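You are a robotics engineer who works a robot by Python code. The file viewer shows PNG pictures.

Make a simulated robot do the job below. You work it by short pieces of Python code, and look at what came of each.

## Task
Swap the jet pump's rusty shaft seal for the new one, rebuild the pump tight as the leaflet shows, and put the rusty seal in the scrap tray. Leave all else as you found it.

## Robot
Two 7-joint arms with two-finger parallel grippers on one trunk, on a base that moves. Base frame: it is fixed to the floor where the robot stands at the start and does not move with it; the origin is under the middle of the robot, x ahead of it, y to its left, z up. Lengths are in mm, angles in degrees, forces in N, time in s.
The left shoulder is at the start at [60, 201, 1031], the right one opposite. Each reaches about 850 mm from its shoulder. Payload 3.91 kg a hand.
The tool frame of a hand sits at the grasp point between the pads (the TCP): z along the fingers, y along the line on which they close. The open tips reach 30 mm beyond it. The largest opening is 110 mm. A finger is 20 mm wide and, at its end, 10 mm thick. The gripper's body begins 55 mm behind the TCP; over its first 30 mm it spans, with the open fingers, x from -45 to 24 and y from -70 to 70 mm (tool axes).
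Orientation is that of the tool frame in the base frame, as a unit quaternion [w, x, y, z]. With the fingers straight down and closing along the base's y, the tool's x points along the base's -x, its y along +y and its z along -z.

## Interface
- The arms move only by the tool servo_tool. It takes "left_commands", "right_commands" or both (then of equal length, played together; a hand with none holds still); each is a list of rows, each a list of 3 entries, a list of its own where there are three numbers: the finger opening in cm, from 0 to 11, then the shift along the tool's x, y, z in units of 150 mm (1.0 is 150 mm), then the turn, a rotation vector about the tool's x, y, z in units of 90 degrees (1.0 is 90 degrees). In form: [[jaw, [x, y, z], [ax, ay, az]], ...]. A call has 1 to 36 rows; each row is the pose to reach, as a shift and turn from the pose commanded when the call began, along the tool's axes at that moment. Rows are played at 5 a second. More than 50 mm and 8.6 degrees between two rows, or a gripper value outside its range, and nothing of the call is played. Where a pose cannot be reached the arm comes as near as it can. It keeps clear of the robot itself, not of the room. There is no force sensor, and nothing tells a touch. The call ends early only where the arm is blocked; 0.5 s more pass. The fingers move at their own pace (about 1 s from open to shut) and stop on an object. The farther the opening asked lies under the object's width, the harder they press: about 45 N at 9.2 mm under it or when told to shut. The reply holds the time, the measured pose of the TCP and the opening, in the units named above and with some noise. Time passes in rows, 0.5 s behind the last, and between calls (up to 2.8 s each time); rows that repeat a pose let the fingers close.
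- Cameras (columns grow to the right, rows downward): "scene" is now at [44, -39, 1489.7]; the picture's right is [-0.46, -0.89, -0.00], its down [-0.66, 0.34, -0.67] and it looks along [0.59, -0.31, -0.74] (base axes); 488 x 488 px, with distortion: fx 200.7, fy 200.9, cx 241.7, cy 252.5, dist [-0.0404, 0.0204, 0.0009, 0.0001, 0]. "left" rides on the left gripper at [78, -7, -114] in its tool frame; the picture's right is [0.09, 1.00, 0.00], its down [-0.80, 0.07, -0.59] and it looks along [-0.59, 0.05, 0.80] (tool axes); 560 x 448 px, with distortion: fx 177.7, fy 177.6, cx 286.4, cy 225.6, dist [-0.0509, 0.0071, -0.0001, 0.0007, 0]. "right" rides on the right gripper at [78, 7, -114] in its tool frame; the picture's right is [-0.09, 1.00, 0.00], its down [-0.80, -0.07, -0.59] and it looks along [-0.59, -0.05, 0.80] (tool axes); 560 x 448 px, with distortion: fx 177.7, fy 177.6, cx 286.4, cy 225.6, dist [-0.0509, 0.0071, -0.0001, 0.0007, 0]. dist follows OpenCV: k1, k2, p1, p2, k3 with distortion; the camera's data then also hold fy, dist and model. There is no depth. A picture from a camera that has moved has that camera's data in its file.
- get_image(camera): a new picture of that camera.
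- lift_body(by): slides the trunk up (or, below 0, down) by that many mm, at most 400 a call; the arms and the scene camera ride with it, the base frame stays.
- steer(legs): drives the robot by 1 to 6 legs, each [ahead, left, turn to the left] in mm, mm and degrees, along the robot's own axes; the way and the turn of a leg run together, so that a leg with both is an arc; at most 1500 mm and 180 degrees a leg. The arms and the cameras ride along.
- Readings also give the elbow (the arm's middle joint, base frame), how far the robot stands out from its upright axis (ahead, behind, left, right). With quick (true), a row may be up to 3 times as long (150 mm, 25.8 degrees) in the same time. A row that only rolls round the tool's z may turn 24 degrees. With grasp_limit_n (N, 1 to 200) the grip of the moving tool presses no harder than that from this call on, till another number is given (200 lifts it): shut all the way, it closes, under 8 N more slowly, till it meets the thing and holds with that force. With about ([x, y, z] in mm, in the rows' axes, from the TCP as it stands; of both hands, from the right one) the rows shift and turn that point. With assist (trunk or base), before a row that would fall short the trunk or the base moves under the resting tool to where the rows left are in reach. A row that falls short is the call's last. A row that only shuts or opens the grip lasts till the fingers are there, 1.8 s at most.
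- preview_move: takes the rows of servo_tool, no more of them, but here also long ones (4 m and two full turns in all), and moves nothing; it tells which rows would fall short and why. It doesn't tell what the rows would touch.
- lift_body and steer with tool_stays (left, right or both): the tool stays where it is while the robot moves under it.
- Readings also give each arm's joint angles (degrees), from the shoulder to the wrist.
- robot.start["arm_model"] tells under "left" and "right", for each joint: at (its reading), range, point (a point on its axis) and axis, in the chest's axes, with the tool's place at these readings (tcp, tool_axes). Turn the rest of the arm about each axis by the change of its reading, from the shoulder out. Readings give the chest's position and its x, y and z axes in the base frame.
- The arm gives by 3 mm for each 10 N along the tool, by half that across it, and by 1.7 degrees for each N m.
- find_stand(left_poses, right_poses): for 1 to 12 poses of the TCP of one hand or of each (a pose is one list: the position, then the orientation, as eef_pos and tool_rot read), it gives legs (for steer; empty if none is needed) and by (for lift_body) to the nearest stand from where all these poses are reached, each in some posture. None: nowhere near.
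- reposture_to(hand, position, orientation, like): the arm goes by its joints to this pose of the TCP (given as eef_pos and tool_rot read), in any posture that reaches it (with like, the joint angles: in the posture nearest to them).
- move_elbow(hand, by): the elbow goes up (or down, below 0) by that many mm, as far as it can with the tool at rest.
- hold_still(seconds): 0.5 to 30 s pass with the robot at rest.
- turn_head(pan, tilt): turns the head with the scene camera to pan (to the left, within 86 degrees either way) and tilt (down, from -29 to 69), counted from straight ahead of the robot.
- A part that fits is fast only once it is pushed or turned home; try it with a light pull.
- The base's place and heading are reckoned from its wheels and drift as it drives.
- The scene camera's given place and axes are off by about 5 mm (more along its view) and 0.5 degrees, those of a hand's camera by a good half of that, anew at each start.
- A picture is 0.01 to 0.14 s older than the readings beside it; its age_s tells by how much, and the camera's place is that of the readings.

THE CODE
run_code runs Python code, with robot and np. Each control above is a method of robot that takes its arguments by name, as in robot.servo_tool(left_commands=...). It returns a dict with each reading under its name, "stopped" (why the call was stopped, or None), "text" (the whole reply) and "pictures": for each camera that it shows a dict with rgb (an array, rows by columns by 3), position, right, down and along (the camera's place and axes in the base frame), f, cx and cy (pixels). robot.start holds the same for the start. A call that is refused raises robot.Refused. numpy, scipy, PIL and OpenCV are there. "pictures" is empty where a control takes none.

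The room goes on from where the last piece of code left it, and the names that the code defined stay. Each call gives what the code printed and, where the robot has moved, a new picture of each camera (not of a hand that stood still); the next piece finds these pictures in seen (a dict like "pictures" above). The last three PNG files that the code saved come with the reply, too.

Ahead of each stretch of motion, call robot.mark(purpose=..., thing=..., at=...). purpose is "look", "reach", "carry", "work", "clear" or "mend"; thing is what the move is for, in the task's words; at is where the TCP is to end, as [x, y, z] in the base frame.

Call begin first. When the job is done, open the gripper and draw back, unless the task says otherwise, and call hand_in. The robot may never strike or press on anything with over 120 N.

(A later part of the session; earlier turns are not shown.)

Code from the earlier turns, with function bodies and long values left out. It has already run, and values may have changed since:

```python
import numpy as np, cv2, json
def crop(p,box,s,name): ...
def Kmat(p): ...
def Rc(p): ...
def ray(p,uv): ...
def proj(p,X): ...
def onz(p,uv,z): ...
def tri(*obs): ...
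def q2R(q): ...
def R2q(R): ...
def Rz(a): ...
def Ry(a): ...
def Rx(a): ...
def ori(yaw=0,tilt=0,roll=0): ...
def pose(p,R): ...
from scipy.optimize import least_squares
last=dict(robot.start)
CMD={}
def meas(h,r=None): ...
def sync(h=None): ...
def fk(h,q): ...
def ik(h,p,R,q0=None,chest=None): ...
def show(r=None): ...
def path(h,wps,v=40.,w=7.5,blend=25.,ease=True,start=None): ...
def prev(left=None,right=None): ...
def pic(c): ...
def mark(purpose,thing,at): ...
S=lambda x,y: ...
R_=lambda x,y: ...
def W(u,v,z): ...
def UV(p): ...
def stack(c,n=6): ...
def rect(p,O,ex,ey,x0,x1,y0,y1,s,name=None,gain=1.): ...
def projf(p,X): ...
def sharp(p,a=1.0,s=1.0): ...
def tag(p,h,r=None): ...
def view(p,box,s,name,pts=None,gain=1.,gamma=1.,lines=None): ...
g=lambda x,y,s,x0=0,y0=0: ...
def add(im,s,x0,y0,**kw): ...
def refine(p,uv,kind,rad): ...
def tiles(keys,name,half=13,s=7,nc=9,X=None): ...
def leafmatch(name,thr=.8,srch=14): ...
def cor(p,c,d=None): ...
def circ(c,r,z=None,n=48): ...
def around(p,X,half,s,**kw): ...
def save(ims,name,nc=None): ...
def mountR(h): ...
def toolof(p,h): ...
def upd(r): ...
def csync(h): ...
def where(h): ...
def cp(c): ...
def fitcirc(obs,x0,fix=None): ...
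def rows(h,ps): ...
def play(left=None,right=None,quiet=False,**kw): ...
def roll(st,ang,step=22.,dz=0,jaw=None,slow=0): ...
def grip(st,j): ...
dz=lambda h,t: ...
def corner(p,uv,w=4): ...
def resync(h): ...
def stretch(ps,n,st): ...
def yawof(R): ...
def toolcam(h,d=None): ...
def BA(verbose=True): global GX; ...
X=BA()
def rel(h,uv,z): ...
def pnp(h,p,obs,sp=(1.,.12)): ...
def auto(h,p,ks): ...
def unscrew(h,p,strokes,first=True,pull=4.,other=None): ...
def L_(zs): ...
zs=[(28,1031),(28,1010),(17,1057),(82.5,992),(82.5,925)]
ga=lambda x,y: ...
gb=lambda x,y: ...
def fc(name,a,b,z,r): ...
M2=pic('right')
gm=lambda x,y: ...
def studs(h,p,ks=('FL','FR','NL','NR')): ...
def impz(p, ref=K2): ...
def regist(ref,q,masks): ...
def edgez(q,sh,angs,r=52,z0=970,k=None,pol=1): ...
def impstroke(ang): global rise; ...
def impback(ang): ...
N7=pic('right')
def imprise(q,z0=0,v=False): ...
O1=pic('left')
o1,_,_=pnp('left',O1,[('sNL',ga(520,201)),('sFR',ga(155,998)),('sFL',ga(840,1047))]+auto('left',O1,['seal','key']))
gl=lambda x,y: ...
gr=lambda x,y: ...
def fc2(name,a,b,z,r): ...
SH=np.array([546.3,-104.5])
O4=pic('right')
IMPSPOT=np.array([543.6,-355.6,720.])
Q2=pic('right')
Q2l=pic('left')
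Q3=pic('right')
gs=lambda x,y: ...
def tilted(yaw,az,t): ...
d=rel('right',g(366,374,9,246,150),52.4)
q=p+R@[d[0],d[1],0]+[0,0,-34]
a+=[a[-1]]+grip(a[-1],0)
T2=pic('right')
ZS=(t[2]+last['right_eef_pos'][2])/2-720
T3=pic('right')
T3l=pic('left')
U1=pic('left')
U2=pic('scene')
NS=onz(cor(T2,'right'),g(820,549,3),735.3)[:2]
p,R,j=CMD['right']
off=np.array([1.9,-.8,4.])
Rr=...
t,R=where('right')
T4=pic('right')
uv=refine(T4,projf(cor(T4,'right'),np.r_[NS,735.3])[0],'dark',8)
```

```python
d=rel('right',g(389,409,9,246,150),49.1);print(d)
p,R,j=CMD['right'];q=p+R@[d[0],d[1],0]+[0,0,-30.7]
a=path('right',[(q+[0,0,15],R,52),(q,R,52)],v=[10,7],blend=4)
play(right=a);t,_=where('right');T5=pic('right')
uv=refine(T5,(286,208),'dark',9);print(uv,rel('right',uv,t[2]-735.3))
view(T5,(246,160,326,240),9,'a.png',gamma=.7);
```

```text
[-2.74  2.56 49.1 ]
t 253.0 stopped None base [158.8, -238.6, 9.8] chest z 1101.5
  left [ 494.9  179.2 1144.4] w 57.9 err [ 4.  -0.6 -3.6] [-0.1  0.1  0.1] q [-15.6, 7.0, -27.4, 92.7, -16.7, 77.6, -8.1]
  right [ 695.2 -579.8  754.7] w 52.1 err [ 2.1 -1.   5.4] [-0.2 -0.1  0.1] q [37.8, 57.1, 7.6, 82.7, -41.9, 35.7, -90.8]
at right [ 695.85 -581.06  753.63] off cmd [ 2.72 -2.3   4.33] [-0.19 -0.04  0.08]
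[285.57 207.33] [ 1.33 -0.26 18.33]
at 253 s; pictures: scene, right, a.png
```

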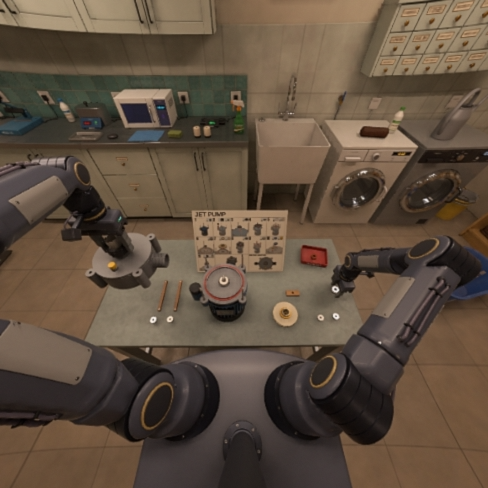

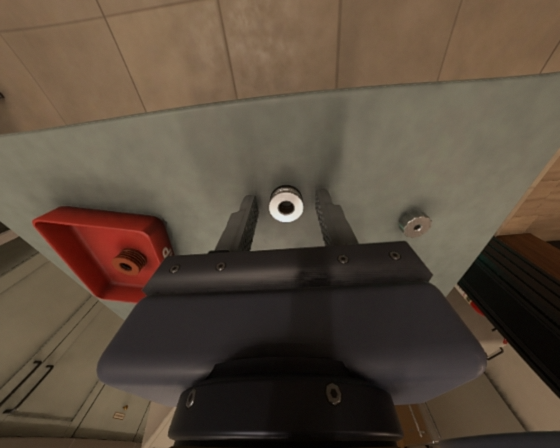

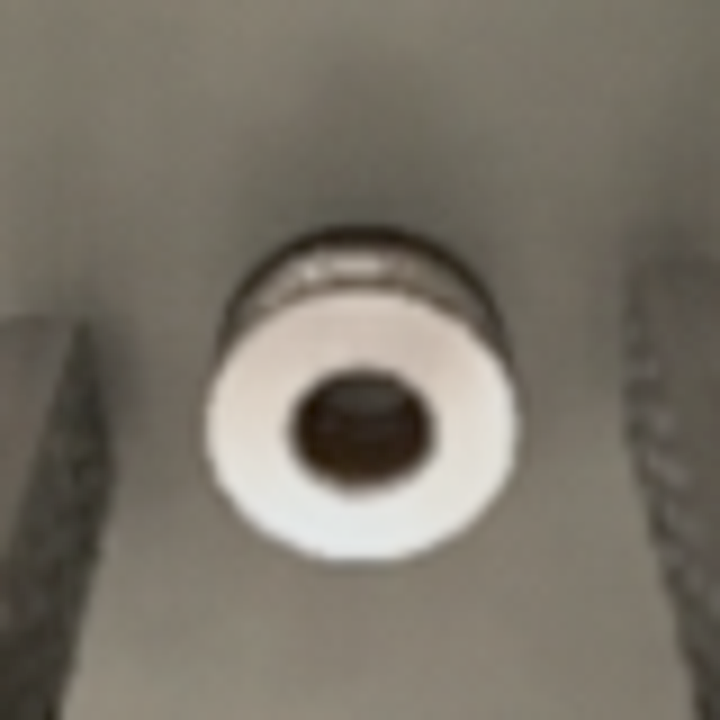

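```python
play(right=grip(CMD['right'],0),grasp_limit_n=28);t,_=where('right');T6=pic('right')
save([view(E,(256,170,316,230),12,None,gamma=.7) for E in(Q2,T6)],'a.png')
```

```text
t 254.6 stopped None base [158.8, -238.6, 9.8] chest z 1101.5
  left [ 494.7  179.3 1144.5] w 57.9 err [ 3.8 -0.5 -3.5] [-0.1  0.1  0.1] q [-15.6, 7.0, -27.4, 92.7, -16.7, 77.6, -8.1]
  right [ 694.8 -580.2  754.8] w 28.7 err [ 1.7 -1.4  5.5] [-0.3  0.1  0.1] q [37.8, 57.2, 7.6, 82.6, -41.9, 36.0, -90.9]
at right [ 694.56 -579.96  753.73] off cmd [ 1.42 -1.19  4.43] [-0.29  0.19  0.11]
at 255 s; pictures: scene, right, a.png
```

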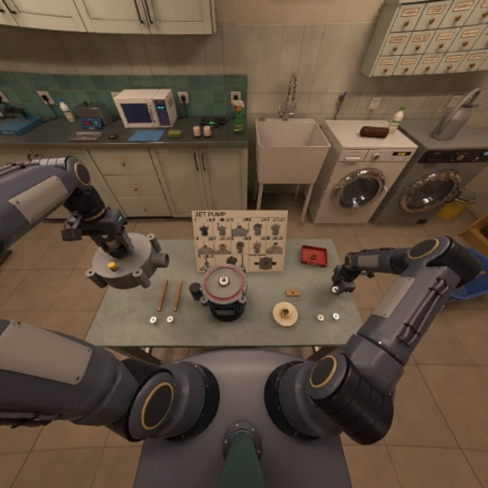

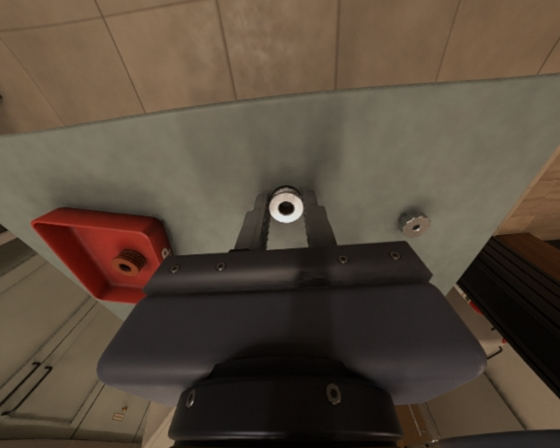

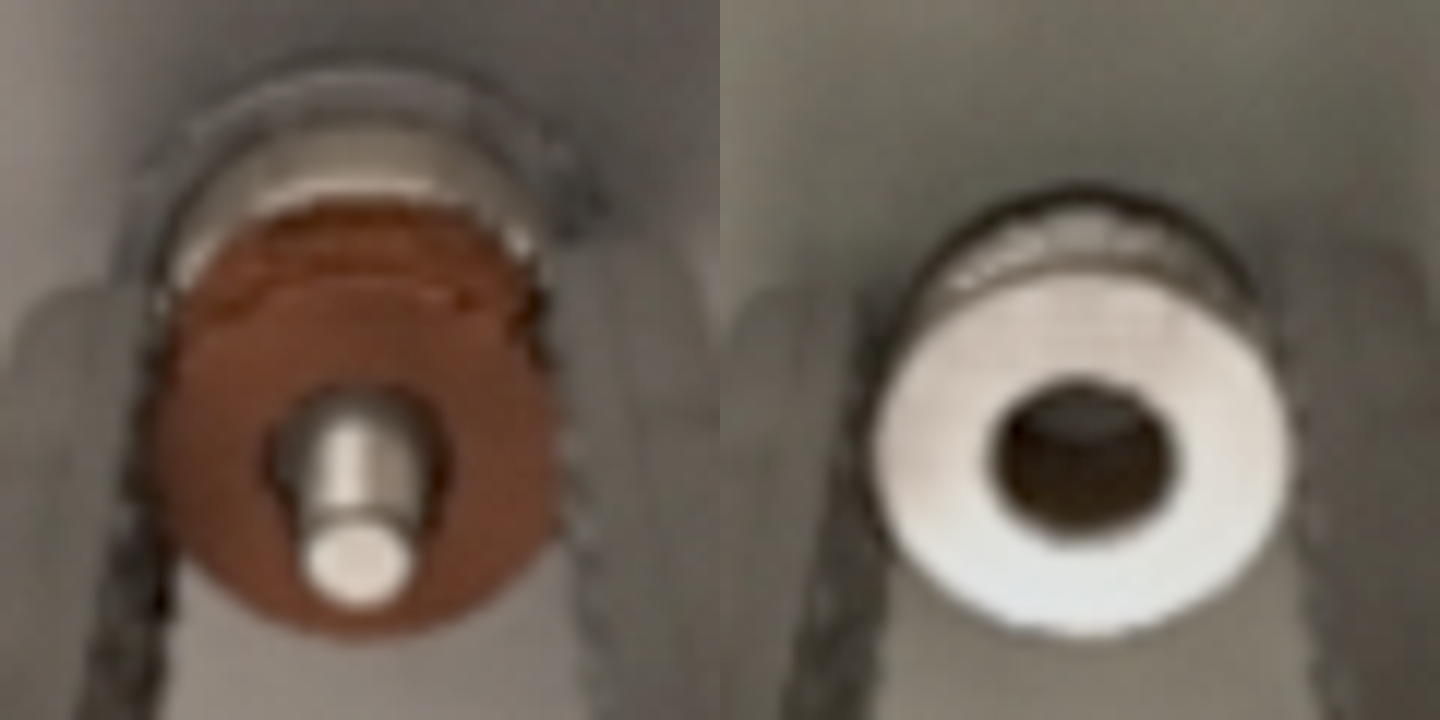

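```python
q,R,j=CMD['right']
mark('carry','new shaft seal',np.r_[SH,971])
off=np.array([1.5,.5,3.])
Rr=path('right',[(q+[0,0,50],R,0),(W(550,-430,1040),R,0),(W(525,-300,1066),R,0),(np.r_[SH,1064]-off,R,0),(np.r_[SH,1005]-off,R,0)],v=[25,45,42,35,18],blend=30)
play(right=Rr)
T7=pic('right');T7l=pic('left');t7,t,R=pnp('right',T7,studs('right',T7))
save([view(t7,(256,160,316,230),12,None,gamma=.7,lines=[circ(X['shaft'],4),circ(X['shaft'],16.4,936.5)]),view(T7l,(70,107,130,177),12,None,gamma=.7)],'a.png',2)
```

```text
t 259.9 stopped None base [158.8, -238.6, 9.8] chest z 1100.4
  left [ 494.6  180.6 1145.4] w 57.9 err [ 3.7  0.8 -2.6] [-0.2  0.1  0.1] q [-15.6, 7.0, -27.4, 92.7, -16.7, 77.6, -8.1]
  right [ 545.1 -106.9 1004. ] w 28.7 err [ 0.3 -1.9  2. ] [-0.3  0.1  0.1] q [-25.5, 45.5, 20.4, 94.0, -33.7, 61.9, -26.9]
pnp right [ 545.24 -107.48 1005.68] off cmd [ 0.44 -2.48  3.68] [-0.3   0.16 -0.02] res [-0.1 -0.1  0.1  0.1]
at 260 s; pictures: scene, right, a.png
```

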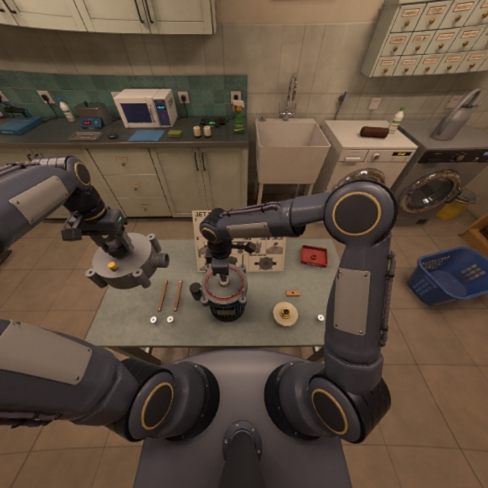

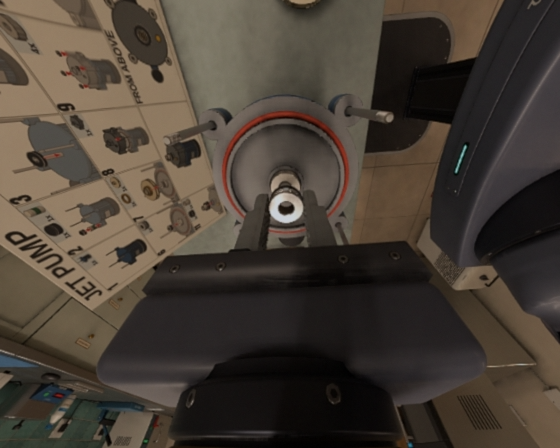

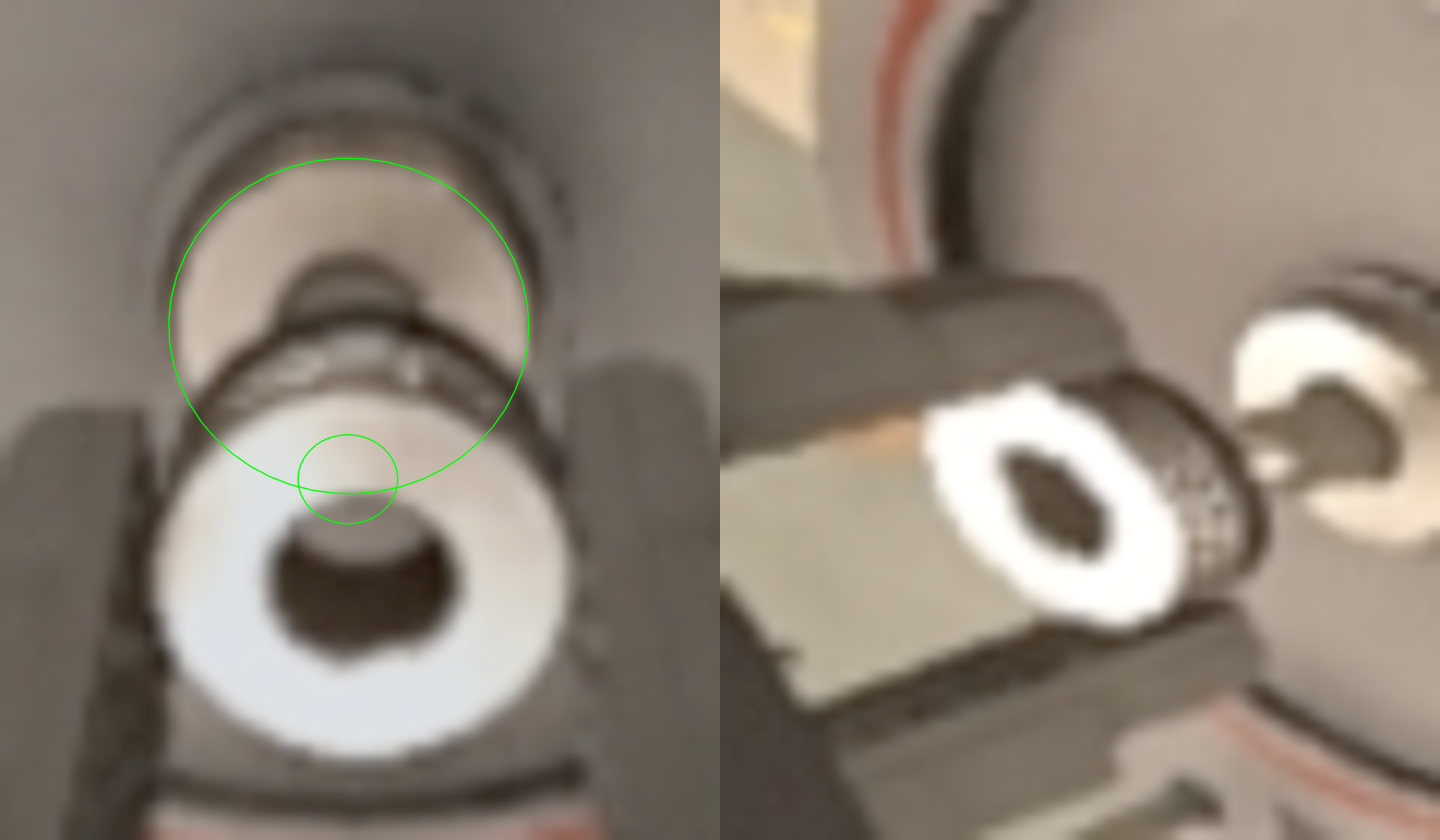

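```python
p,R,j=CMD['right'];q=p+[.9,3.5,0]
play(right=[(q+[0,0,-1],R,0),(q+[0,0,-4],R,0),(q+[0,0,-9],R,0),(q+[0,0,-13],R,0),(q+[0,0,-15.5],R,0)])
T8=pic('right');T8l=pic('left');t8,t,R=pnp('right',T8,studs('right',T8))
save([view(t8,(256,160,316,230),12,None,gamma=.7,lines=[circ(X['shaft'],4),circ(X['shaft'],16.4,936.5)]),view(Q3,(256,160,316,230),12,None,gamma=.7)],'a.png',2)
view(T8l,(70,107,150,177),12,'b.png',gamma=.7);
```

```text
t 261.2 stopped None base [158.8, -238.6, 9.8] chest z 1100.6
  left [ 494.6  180.6 1145.4] w 57.9 err [ 3.7  0.8 -2.6] [-0.2  0.1  0.1] q [-15.6, 7.0, -27.4, 92.8, -16.7, 77.5, -8.1]
  right [ 545.1 -102.6  988.5] w 28.7 err [-0.6 -1.1  2. ] [-0.3  0.1  0.1] q [-24.9, 47.7, 20.9, 93.9, -35.5, 60.5, -25.6]
pnp right [ 546.12 -103.61  991.5 ] off cmd [ 0.42 -2.11  5.  ] [-0.31  0.16  0.04] res [-0.   0.1  0.1 -0. ]
at 261 s; pictures: scene, right, a.png, b.png
```

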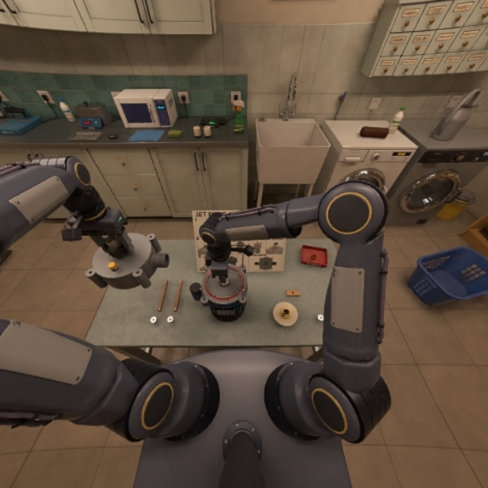

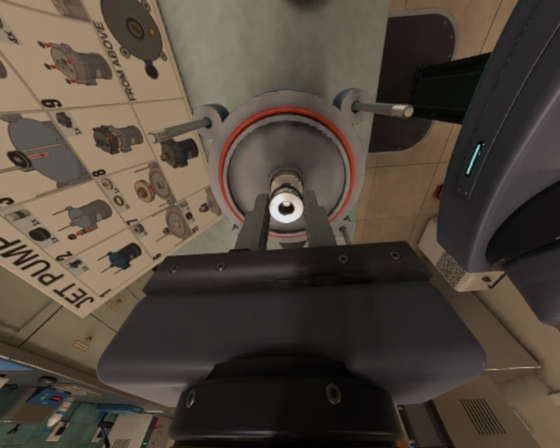

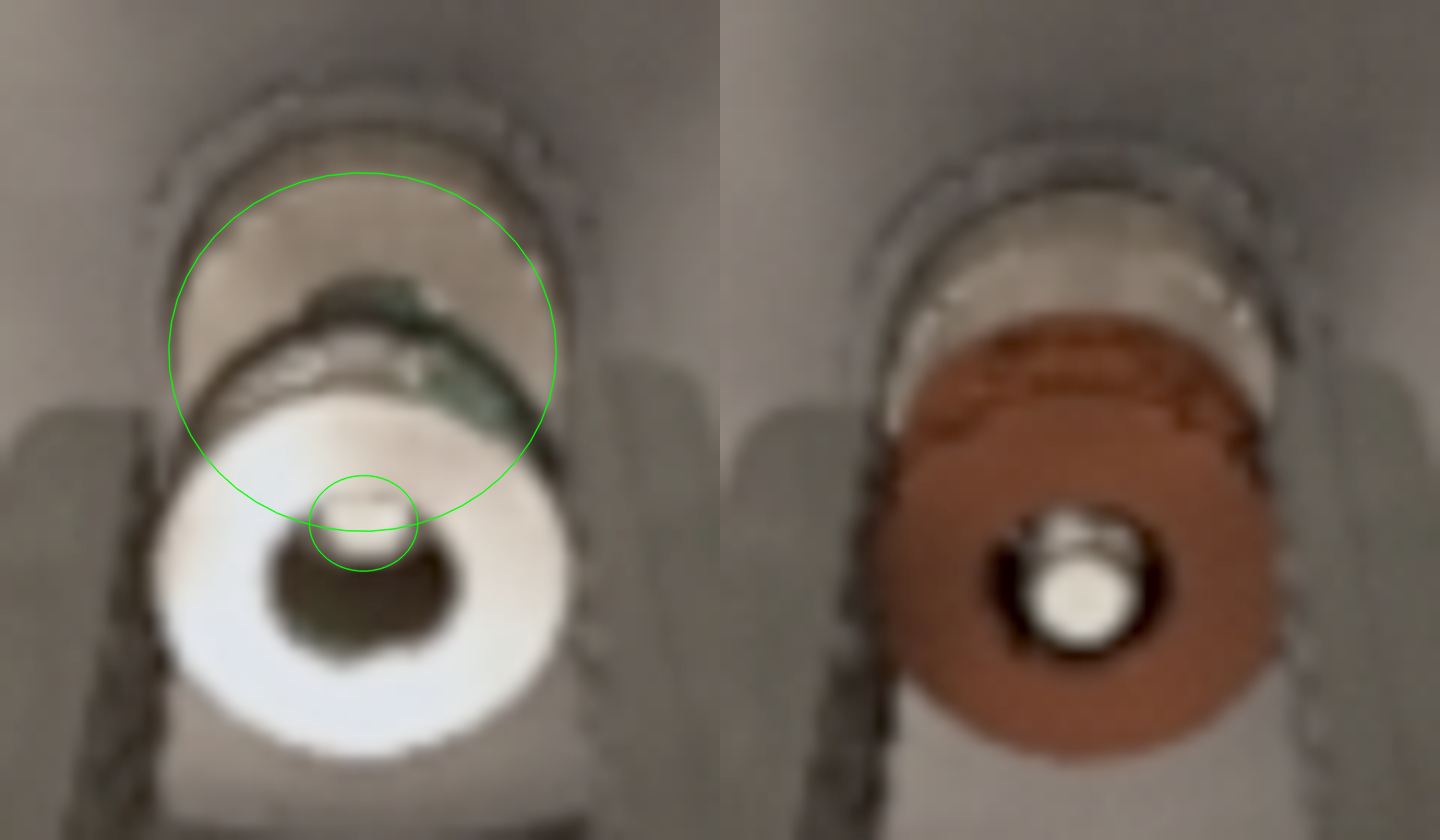

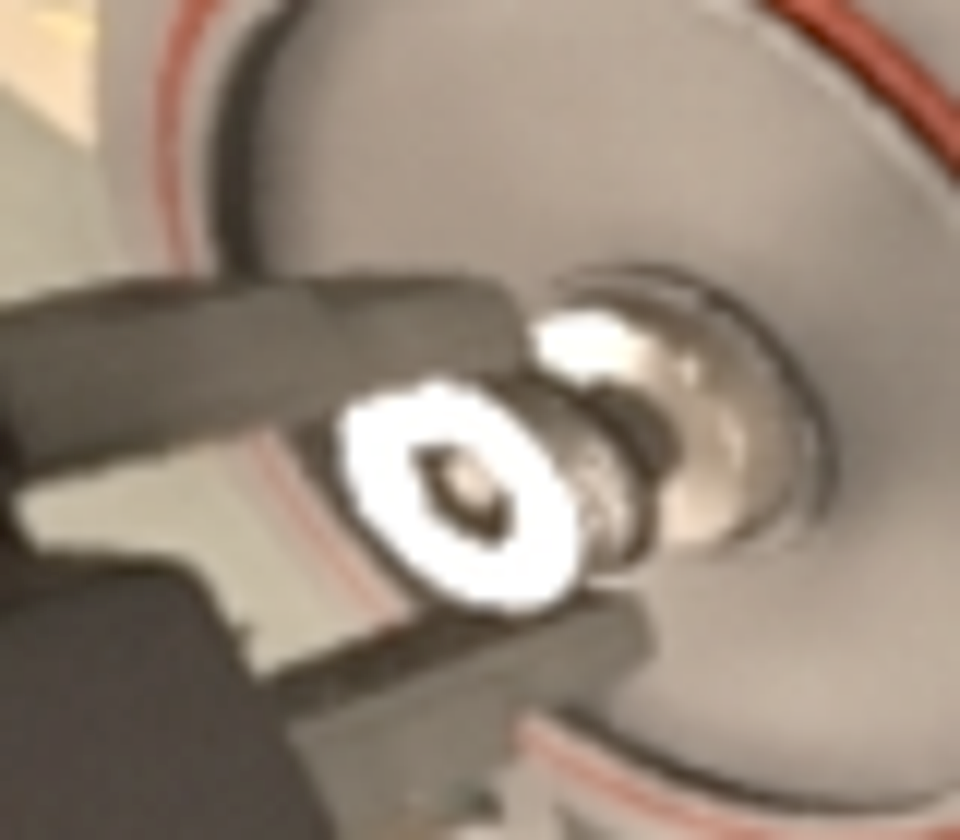

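```python
def leftfix(q):
    sh=regist(O1,q,[(140,88,172,116),(146,130,172,160),(60,84,92,104)]).mean(0);return sh
sh=leftfix(T8l);print(sh)
print('seal top',tri((o1,np.array(g(462,494,12,70,107))-sh),(t8,g(362,574,12,256,160))))
print('left only, in plane x', [onz(o1,np.array(g(462,494,12,70,107))-sh,z) for z in(969,971,973)])
```

```text
[-0.42  0.08]
seal top (array([ 546.5, -102.7,  969.4]), [0.3, 0.3])
left only, in plane x [array([ 547.  , -102.99,  969.  ]), array([ 546.1 , -101.21,  971.  ]), array([545.2 , -99.42, 973.  ])]
at 261 s; pictures: none, as the robot has not moved
```

```python
p,R,j=CMD['right'];q=p+[0,-1.7,0]
mark('work','new shaft seal',np.r_[SH,971])
play(right=[(q+[0,0,-z],R,0) for z in(0,2,4,6,9,12,15,18,20.5)])
V1=pic('right');V1l=pic('left');where('right');sh=leftfix(V1l)
save([view(V1,(256,160,316,230),12,None,gamma=.7),view(Q2,(256,160,316,230),12,None,gamma=.7)],'a.png',2)
save([view(E,(85,112,145,172),12,None,gamma=.7) for E in(V1l,Q2l)],'b.png');print(sh,leftfix(Q2l))
```

```text
t 263.2 stopped None base [158.8, -238.6, 9.8] chest z 1101.1
  left [ 494.3  180.1 1145.7] w 57.9 err [ 3.4  0.3 -2.3] [-0.2  0.1  0.1] q [-15.5, 7.1, -27.4, 92.7, -16.7, 77.5, -8.2]
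  right [ 546.3 -104.2  970.6] w 28.7 err [ 0.6 -1.   4.6] [-0.4  0.  -0. ] q [-24.7, 49.2, 19.9, 94.9, -36.7, 58.0, -24.8]
at right [ 546.69 -104.22  971.58] off cmd [ 0.99 -1.02  5.58] [-0.32  0.07  0.18]
[-0.18  0.19] [-0.35  0.16]
at 263 s; pictures: scene, right, a.png, b.png
```

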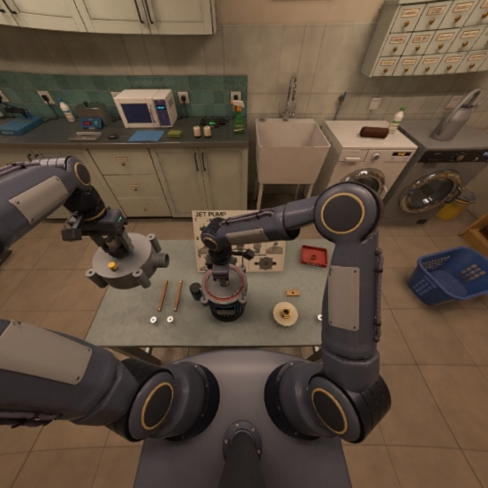

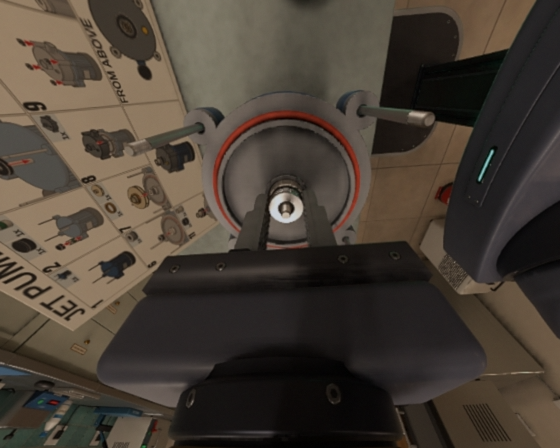

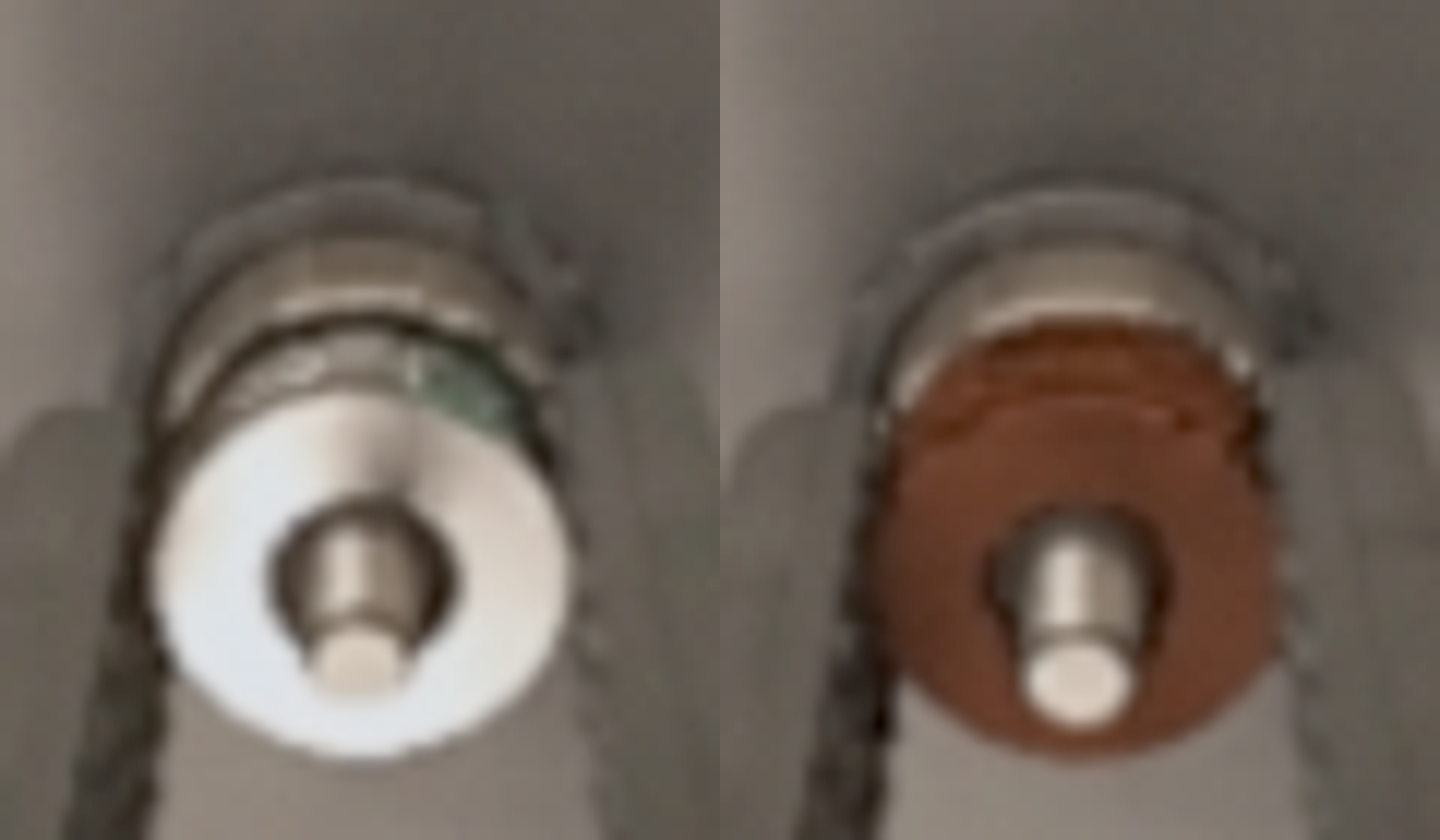

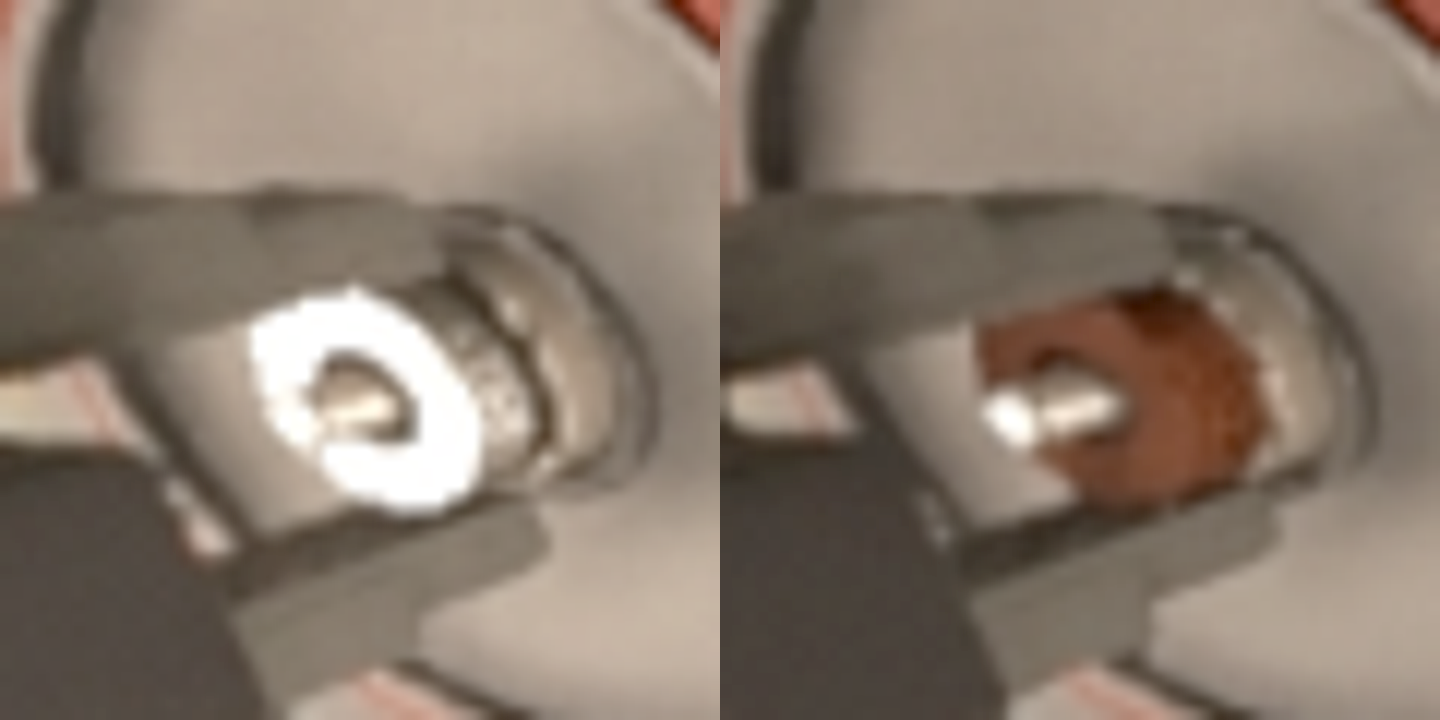

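```python
p,R,j=CMD['right']
play(right=[(p+[0,0,-2],R,0),(p+[0,0,-4],R,0)])
V2=pic('right');V2l=pic('left');where('right');print(leftfix(V2l))
print(regist(V1,V2,[(265,178,308,190),(280,205,293,222),(230,105,340,135),(272,195,300,203)]))
save([view(E,(256,160,316,230),12,None,gamma=.7) for E in(V1,V2)],'a.png',2)
```

```text
t 263.9 stopped None base [158.8, -238.6, 9.8] chest z 1100.9
  left [ 494.3  180.1 1145.5] w 57.9 err [ 3.4  0.3 -2.5] [-0.2  0.1  0.1] q [-15.5, 7.2, -27.4, 92.7, -16.6, 77.4, -8.2]
  right [ 544.9 -103.1  969.8] w 28.9 err [-0.8  0.1  7.8] [-0.4  0.   0.1] q [-24.8, 49.5, 19.8, 94.9, -36.8, 57.7, -24.8]
at right [ 547.06 -103.52  969.88] off cmd [ 1.36 -0.32  7.88] [-0.32  0.08  0.13]
[-0.17  0.25]
[[ 0.03  0.14]
 [-0.03  0.63]
 [ 0.1  -0.74]
 [-0.04  0.17]]
at 264 s; pictures: scene, a.png
```

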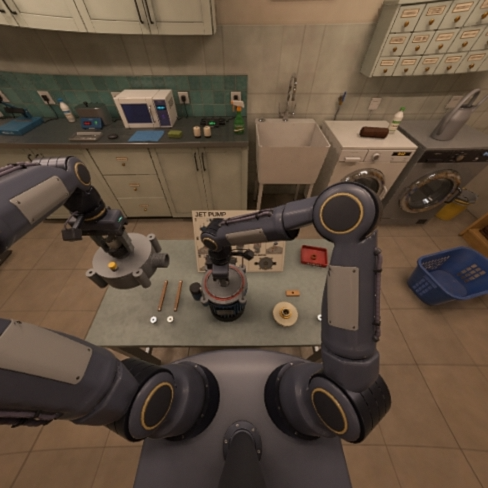

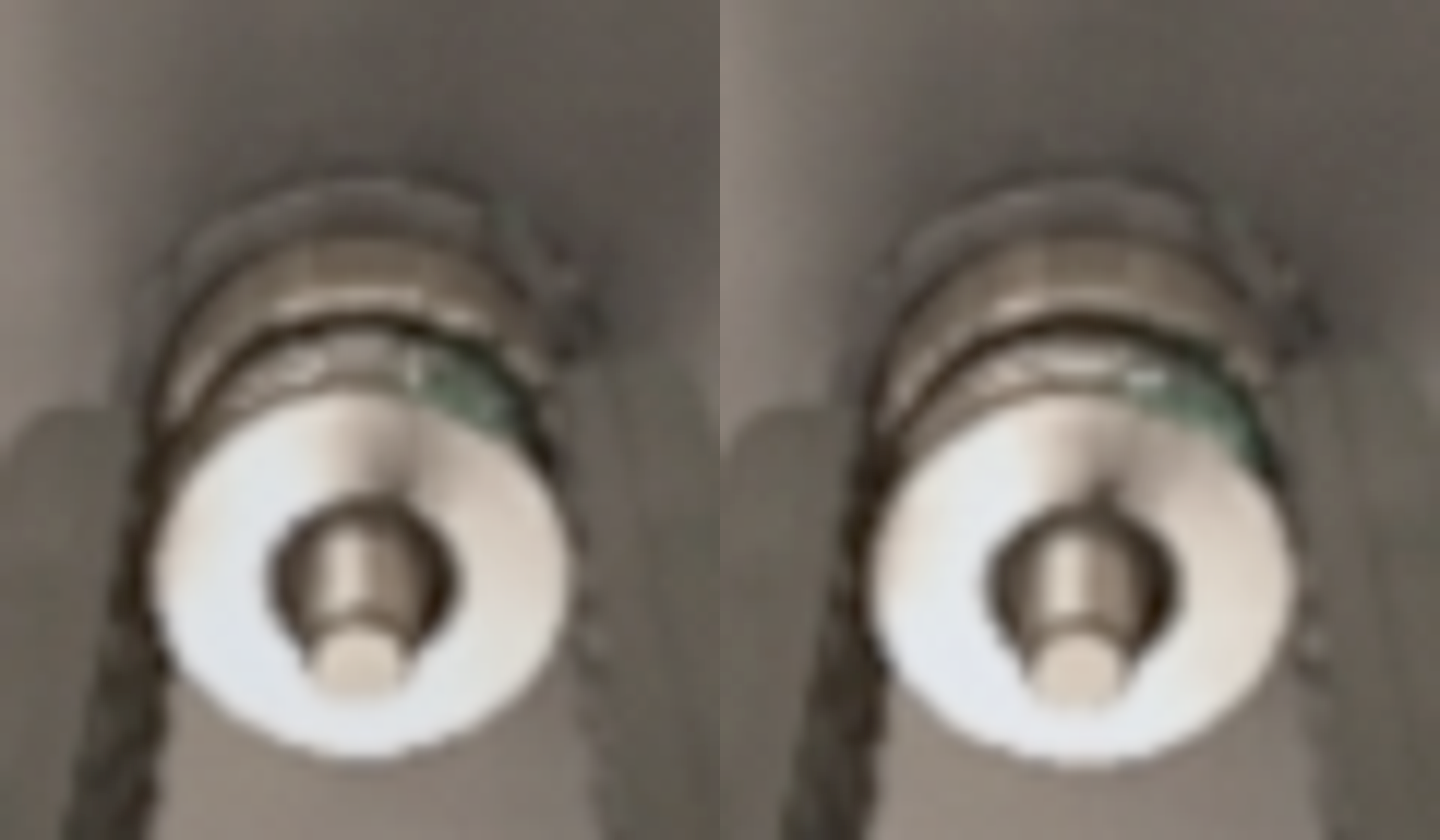

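```python
import matplotlib; matplotlib.use('Agg'); import matplotlib.pyplot as plt
fig,ax=plt.subplots(3,1,figsize=(14,12))
zs=np.arange(915,962,.1)
def prof(q,k,sh,az,r=14.7):
    an=np.radians(np.linspace(az-14,az+14,15));P=np.stack([np.tile(SH[0]+r*np.cos(an),(len(zs),1)),np.tile(SH[1]+r*np.sin(an),(len(zs),1)),np.tile(zs[:,None],(1,15))],-1)
    u=(projf(k,P.reshape(-1,3))+sh).reshape(len(zs),15,2).astype(np.float32)
    return cv2.remap(q['rgb'].astype(np.float32)[...,2],u[...,0],u[...,1],cv2.INTER_CUBIC).mean(1)
for n,q in(('O1',O1),('Q2l',Q2l),('V1l',V1l),('V2l',V2l)):
    ax[0].plot(zs,prof(q,o1,leftfix(q),115),label=n)
ax[0].legend();ax[0].grid();ax[0].set_xticks(range(915,962,2))
for n,q in(('Q2',Q2),('V1',V1),('V2',V2)):
    ax[1].plot(np.arange(168,230),q['rgb'][168:230,283:290,2].mean(1),'.-',label=n)
ax[1].legend();ax[1].grid();ax[1].set_xticks(range(168,230,2))
for n,q in(('Q2',Q2),('V1',V1),('V2',V2)):
    ax[2].plot(np.arange(85,135),q['rgb'][85:135,283:290,2].mean(1),'.-',label=n)
ax[2].grid();plt.tight_layout();plt.savefig('a.png')
for q in(V1,V2): print(regist(Q2,q,[(270,171,302,181),(260,105,310,130),(340,90,365,118),(190,105,225,135),(405,105,440,130),(120,138,150,160)]).round(2).tolist())
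```

```text
Traceback (most recent call last):
  File "code81", line 2, in <module>
    import matplotlib; matplotlib.use('Agg'); import matplotlib.pyplot as plt
    ^^^^^^^^^^^^^^^^^
ModuleNotFoundError: No module named 'matplotlib'
at 264 s; pictures: none, as the robot has not moved
```

```python
def plot(x,ys,names,step=2,Wd=1500,H=400):
    im=np.full((H,Wd,3),255,np.uint8);x=np.array(x,float);fx=lambda v:(v-x[0])/(x[-1]-x[0])*(Wd-20)+10
    for v in np.arange(np.ceil(x[0]),x[-1],step): cv2.line(im,(int(fx(v)),0),(int(fx(v)),H),(220,220,220));cv2.putText(im,str(int(v)),(int(fx(v))-12,H-4),0,.4,(0,0,0))
    for i,(y,n) in enumerate(zip(ys,names)):
        c=[(200,0,0),(230,140,0),(0,0,220),(0,150,0)][i];cv2.polylines(im,[np.c_[fx(x),H-20-np.array(y)/255*(H-25)].astype(np.int32)],False,c,1,cv2.LINE_AA);cv2.putText(im,n,(15,15+16*i),0,.5,c)
    return im
zs=np.arange(915,962,.1)
def prof(q,k,sh,az,r=14.7):
    an=np.radians(np.linspace(az-14,az+14,15));P=np.stack([np.tile(SH[0]+r*np.cos(an),(len(zs),1)),np.tile(SH[1]+r*np.sin(an),(len(zs),1)),np.tile(zs[:,None],(1,15))],-1)
    u=(projf(k,P.reshape(-1,3))+sh).reshape(len(zs),15,2).astype(np.float32)
    return cv2.remap(q['rgb'].astype(np.float32)[...,2],u[...,0],u[...,1],cv2.INTER_CUBIC).mean(1)
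A=plot(zs,[prof(q,o1,leftfix(q),105) for q in(O1,Q2l,V1l,V2l)],['O1','Q2l','V1l','V2l'])
B=plot(np.arange(168,230),[q['rgb'][168:230,283:290,2].mean(1) for q in(Q2,Q2,V1,V2)],['Q2','Q2','V1','V2'])
save([A,B],'a.png',1)
for q in(V1,V2): print(regist(Q2,q,[(270,171,302,181),(260,105,310,130),(340,90,365,118),(190,105,225,135),(405,105,440,130),(120,138,150,160)]).round(2).tolist())
```

```text
[[0.46, -0.6], [0.06, 0.4], [-1.18, 0.27], [0.86, 0.38], [-4.38, 0.62], [3.37, 0.62]]
[[0.18, -0.44], [0.08, -0.41], [-0.32, -0.42], [-0.03, -0.24], [-0.77, -0.36], [0.5, -0.1]]
at 264 s; pictures: a.png
```

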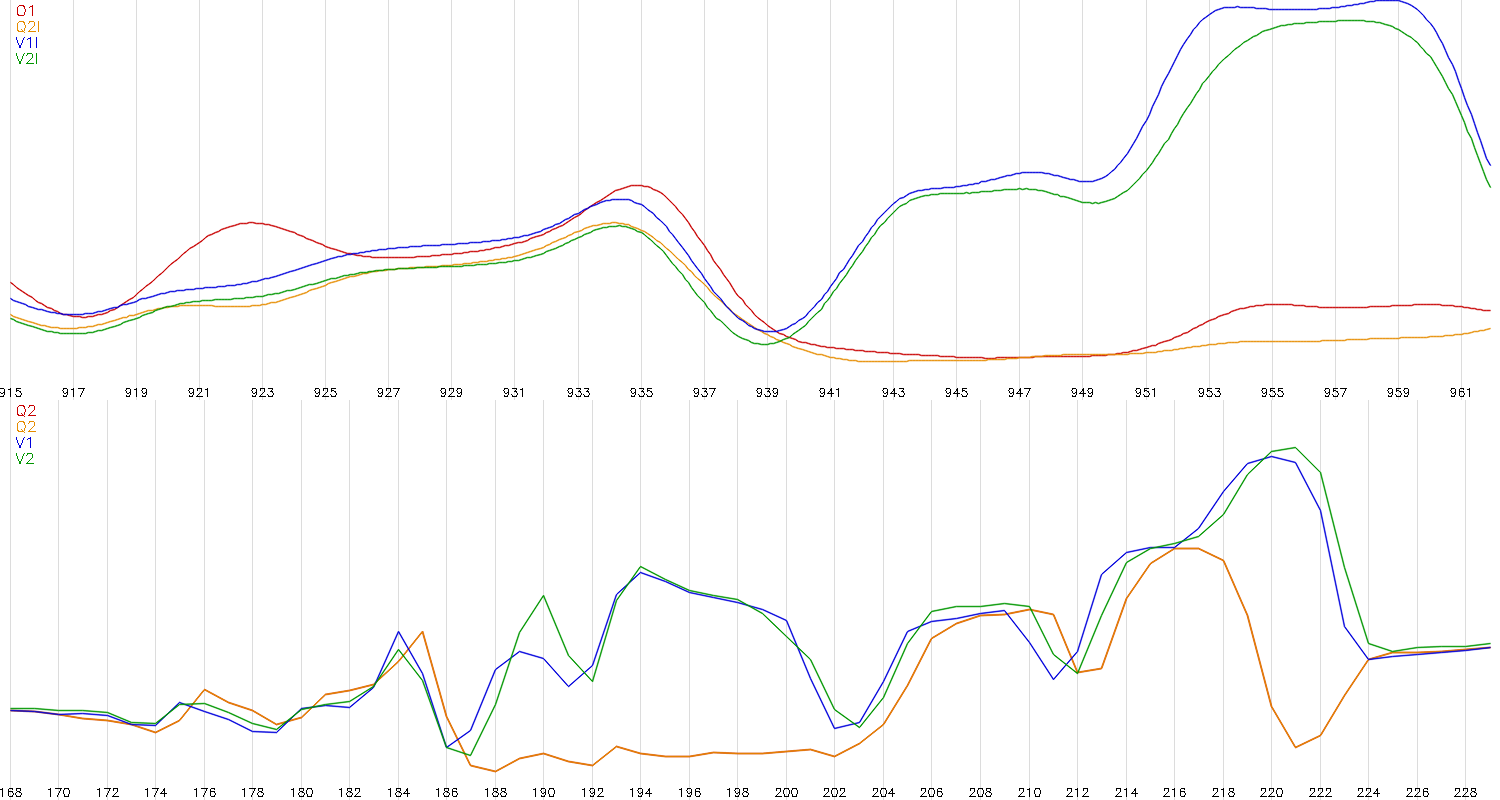

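```python
p,R,j=CMD['right'];p=p+[0,0,5]
mark('clear','new shaft seal',np.r_[SH,1060])
play(right=[(p,R,0),(p,R,48)],grasp_limit_n=200,quiet=True)
mark('reach','impeller',IMPSPOT+[0,0,57.5])
off=np.array([1.8,-1.2,3.5])
Rr=path('right',[(p+[0,0,92],ori(115),48),(W(495,-400,1045),ori(145),48),(IMPSPOT+[0,0,150]-off,ori(175),48),(IMPSPOT+[0,0,85]-off,ori(180),48)],v=[28,42,42,25],blend=35)
prev(right=Rr);play(right=Rr);t,R=where('right')
W1=pic('right');W1l=pic('left')
view(W1,(216,100,356,250),7,'a.png',gamma=.7)
save([view(E,(85,112,155,172),12,None,gamma=.9) for E in(W1l,O1)],'b.png')
```

```text
every row is in reach
t 269.2 stopped None base [158.8, -238.6, 9.8] chest z 1100.8
  left [ 494.7  179.2 1145.1] w 57.9 err [ 3.8 -0.6 -2.9] [-0.2  0.1  0.1] q [-15.5, 7.0, -27.4, 92.8, -16.7, 77.4, -8.2]
  right [ 542.5 -353.6  804.5] w 47.7 err [0.7 0.8 3. ] [-0.  -0.1  0. ] q [12.6, 50.4, 11.0, 123.2, -81.7, 28.7, -95.8]
at right [ 543.09 -353.81  804.36] off cmd [1.29 0.59 2.86] [-0.1   0.05  0.01]
at 269 s; pictures: scene, right, a.png, b.png
```

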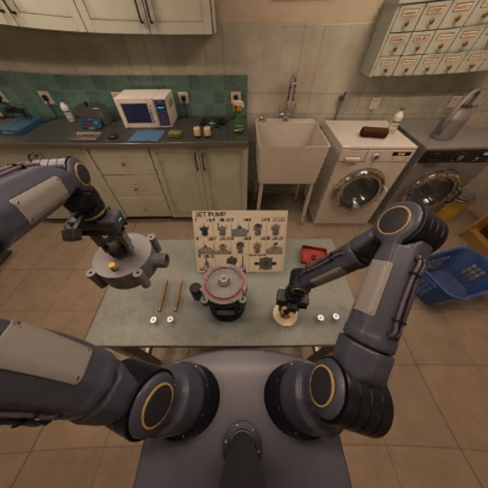

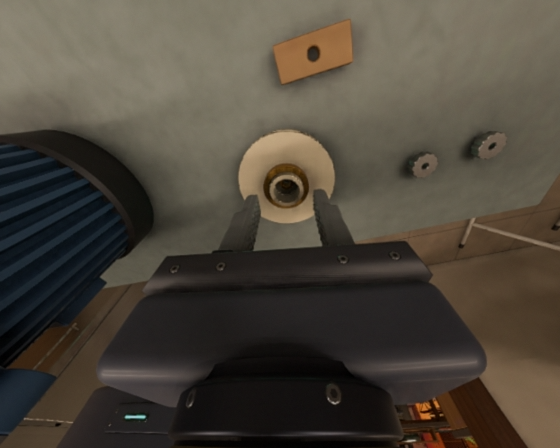

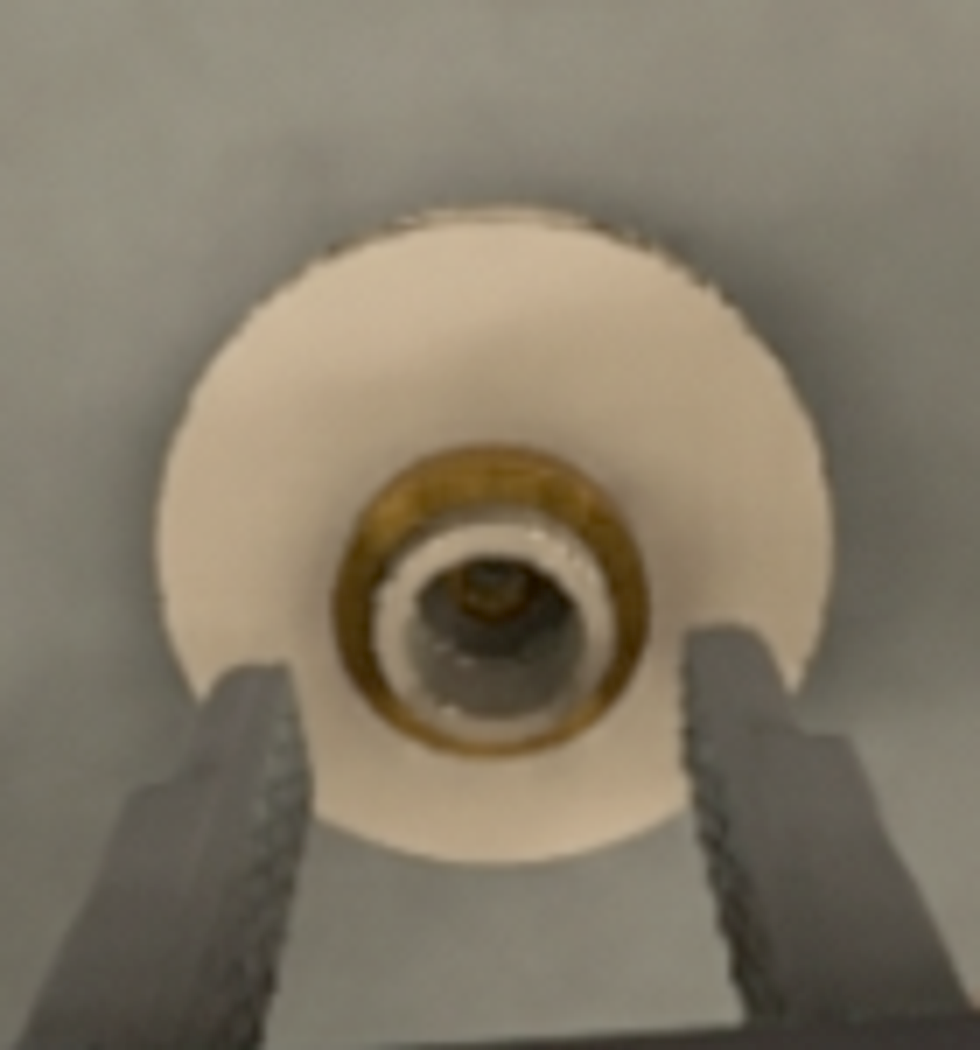

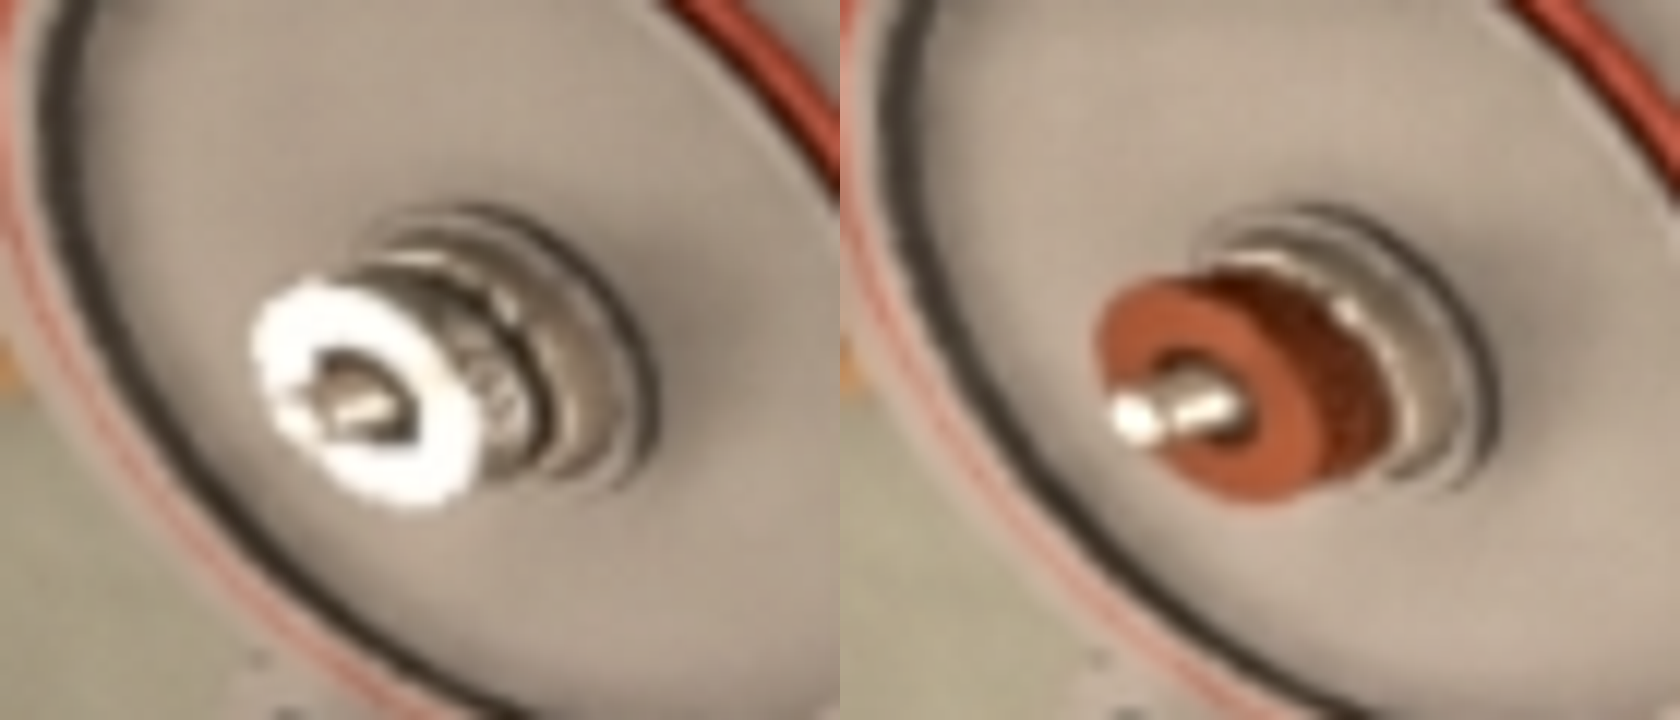

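```python
def fitring(h,p,c0,r,angs,pol=-1,w=3.,ch=None,fitz=True,k=None,v=False):
    k=k or toolcam(h);G=p['rgb'].astype(np.float32);G=G.mean(2) if ch is None else G@np.array(ch,np.float32);c=np.array(c0,float)
    for it in range(4):
        U=[]
        for a0 in angs:
            an=np.radians(np.linspace(a0-3,a0+3,5));rs=np.arange(r-w,r+w,.1)
            P=np.stack([c[0]+rs[:,None]*np.cos(an),c[1]+rs[:,None]*np.sin(an),np.full((len(rs),5),c[2])],-1)
            u=projf(k,P.reshape(-1,3)).reshape(len(rs),5,2).astype(np.float32)
            pr=cv2.remap(G,u[...,0],u[...,1],cv2.INTER_CUBIC).mean(1);d=cv2.GaussianBlur(np.gradient(pr).reshape(-1,1),(0,0),3).ravel();d=np.abs(d) if pol==0 else pol*d
            ww=np.clip(d-.6*d.max(),0,None)
            if d.max()<=0: continue
            re=(ww*rs).sum()/ww.sum();U.append(projf(k,c+[re*np.cos(np.radians(a0)),re*np.sin(np.radians(a0)),0])[0])
        rays=[ray(k,u) for u in U];o=rays[0][0];D=np.array([d for _,d in rays])
        def f(x):
            z=x[2] if fitz else c0[2];Q=o+D*((z-o[2])/D[:,2])[:,None];return np.r_[np.linalg.norm(Q[:,:2]-x[:2],axis=1)-r,(x[2]-c0[2])*.001]
        s=least_squares(f,c,loss='soft_l1',f_scale=.2);c=s.x
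    if v: print('res',s.fun.round(1))
    return c
AD=[45,55,65,75,85,-45,-55,-65,-75,-85,168,174,180,186,192]
print('M2 (expect z 42.3)',fitring('right',M2,[.8,0,42],52.05,AD,v=True))
print('N7',fitring('right',N7,[.8,0,43],52.05,AD[:10]+[175,180,185],v=True))
print('O4',fitring('right',O4,[.8,0,43],52.05,AD[:10]+[175,180,185],v=True))
c=fitring('right',W1,[1,0,68],52.05,AD+[95,-95,160,200],v=True);print('now',c)
```

```text
res [ 0.4 -0.   0.  -0.2 -0.   0.  -0.2 -0.1  0.1  0.1  0.1  0.1 -0.  -0.1
 -0.1  0. ]
M2 (expect z 42.3) [-0.28 -0.03 42.58]
res [ 0.5  0.  -0.1 -0.  -0.2  0.   0.2 -0.1 -0.  -0.2  0.1  0.1 -0.   0. ]
N7 [-0.2  -0.04 44.41]
res [ 0.1 -0.1  0.1 -0.  -0.1  0.2 -0.  -0.  -0.1  0.   0.   0.   0.   0. ]
O4 [-0.11 -0.14 44.79]
res [ 0.2  0.2  0.1 -0.3 -0.   0.2 -0.2 -0.1 -0.1 -0.2 -0.   0.   0.  -0.1
  0.2 -0.2  0.2 -0.   0.1  0. ]
now [ 0.36  0.26 70.47]
at 269 s; pictures: none, as the robot has not moved
```

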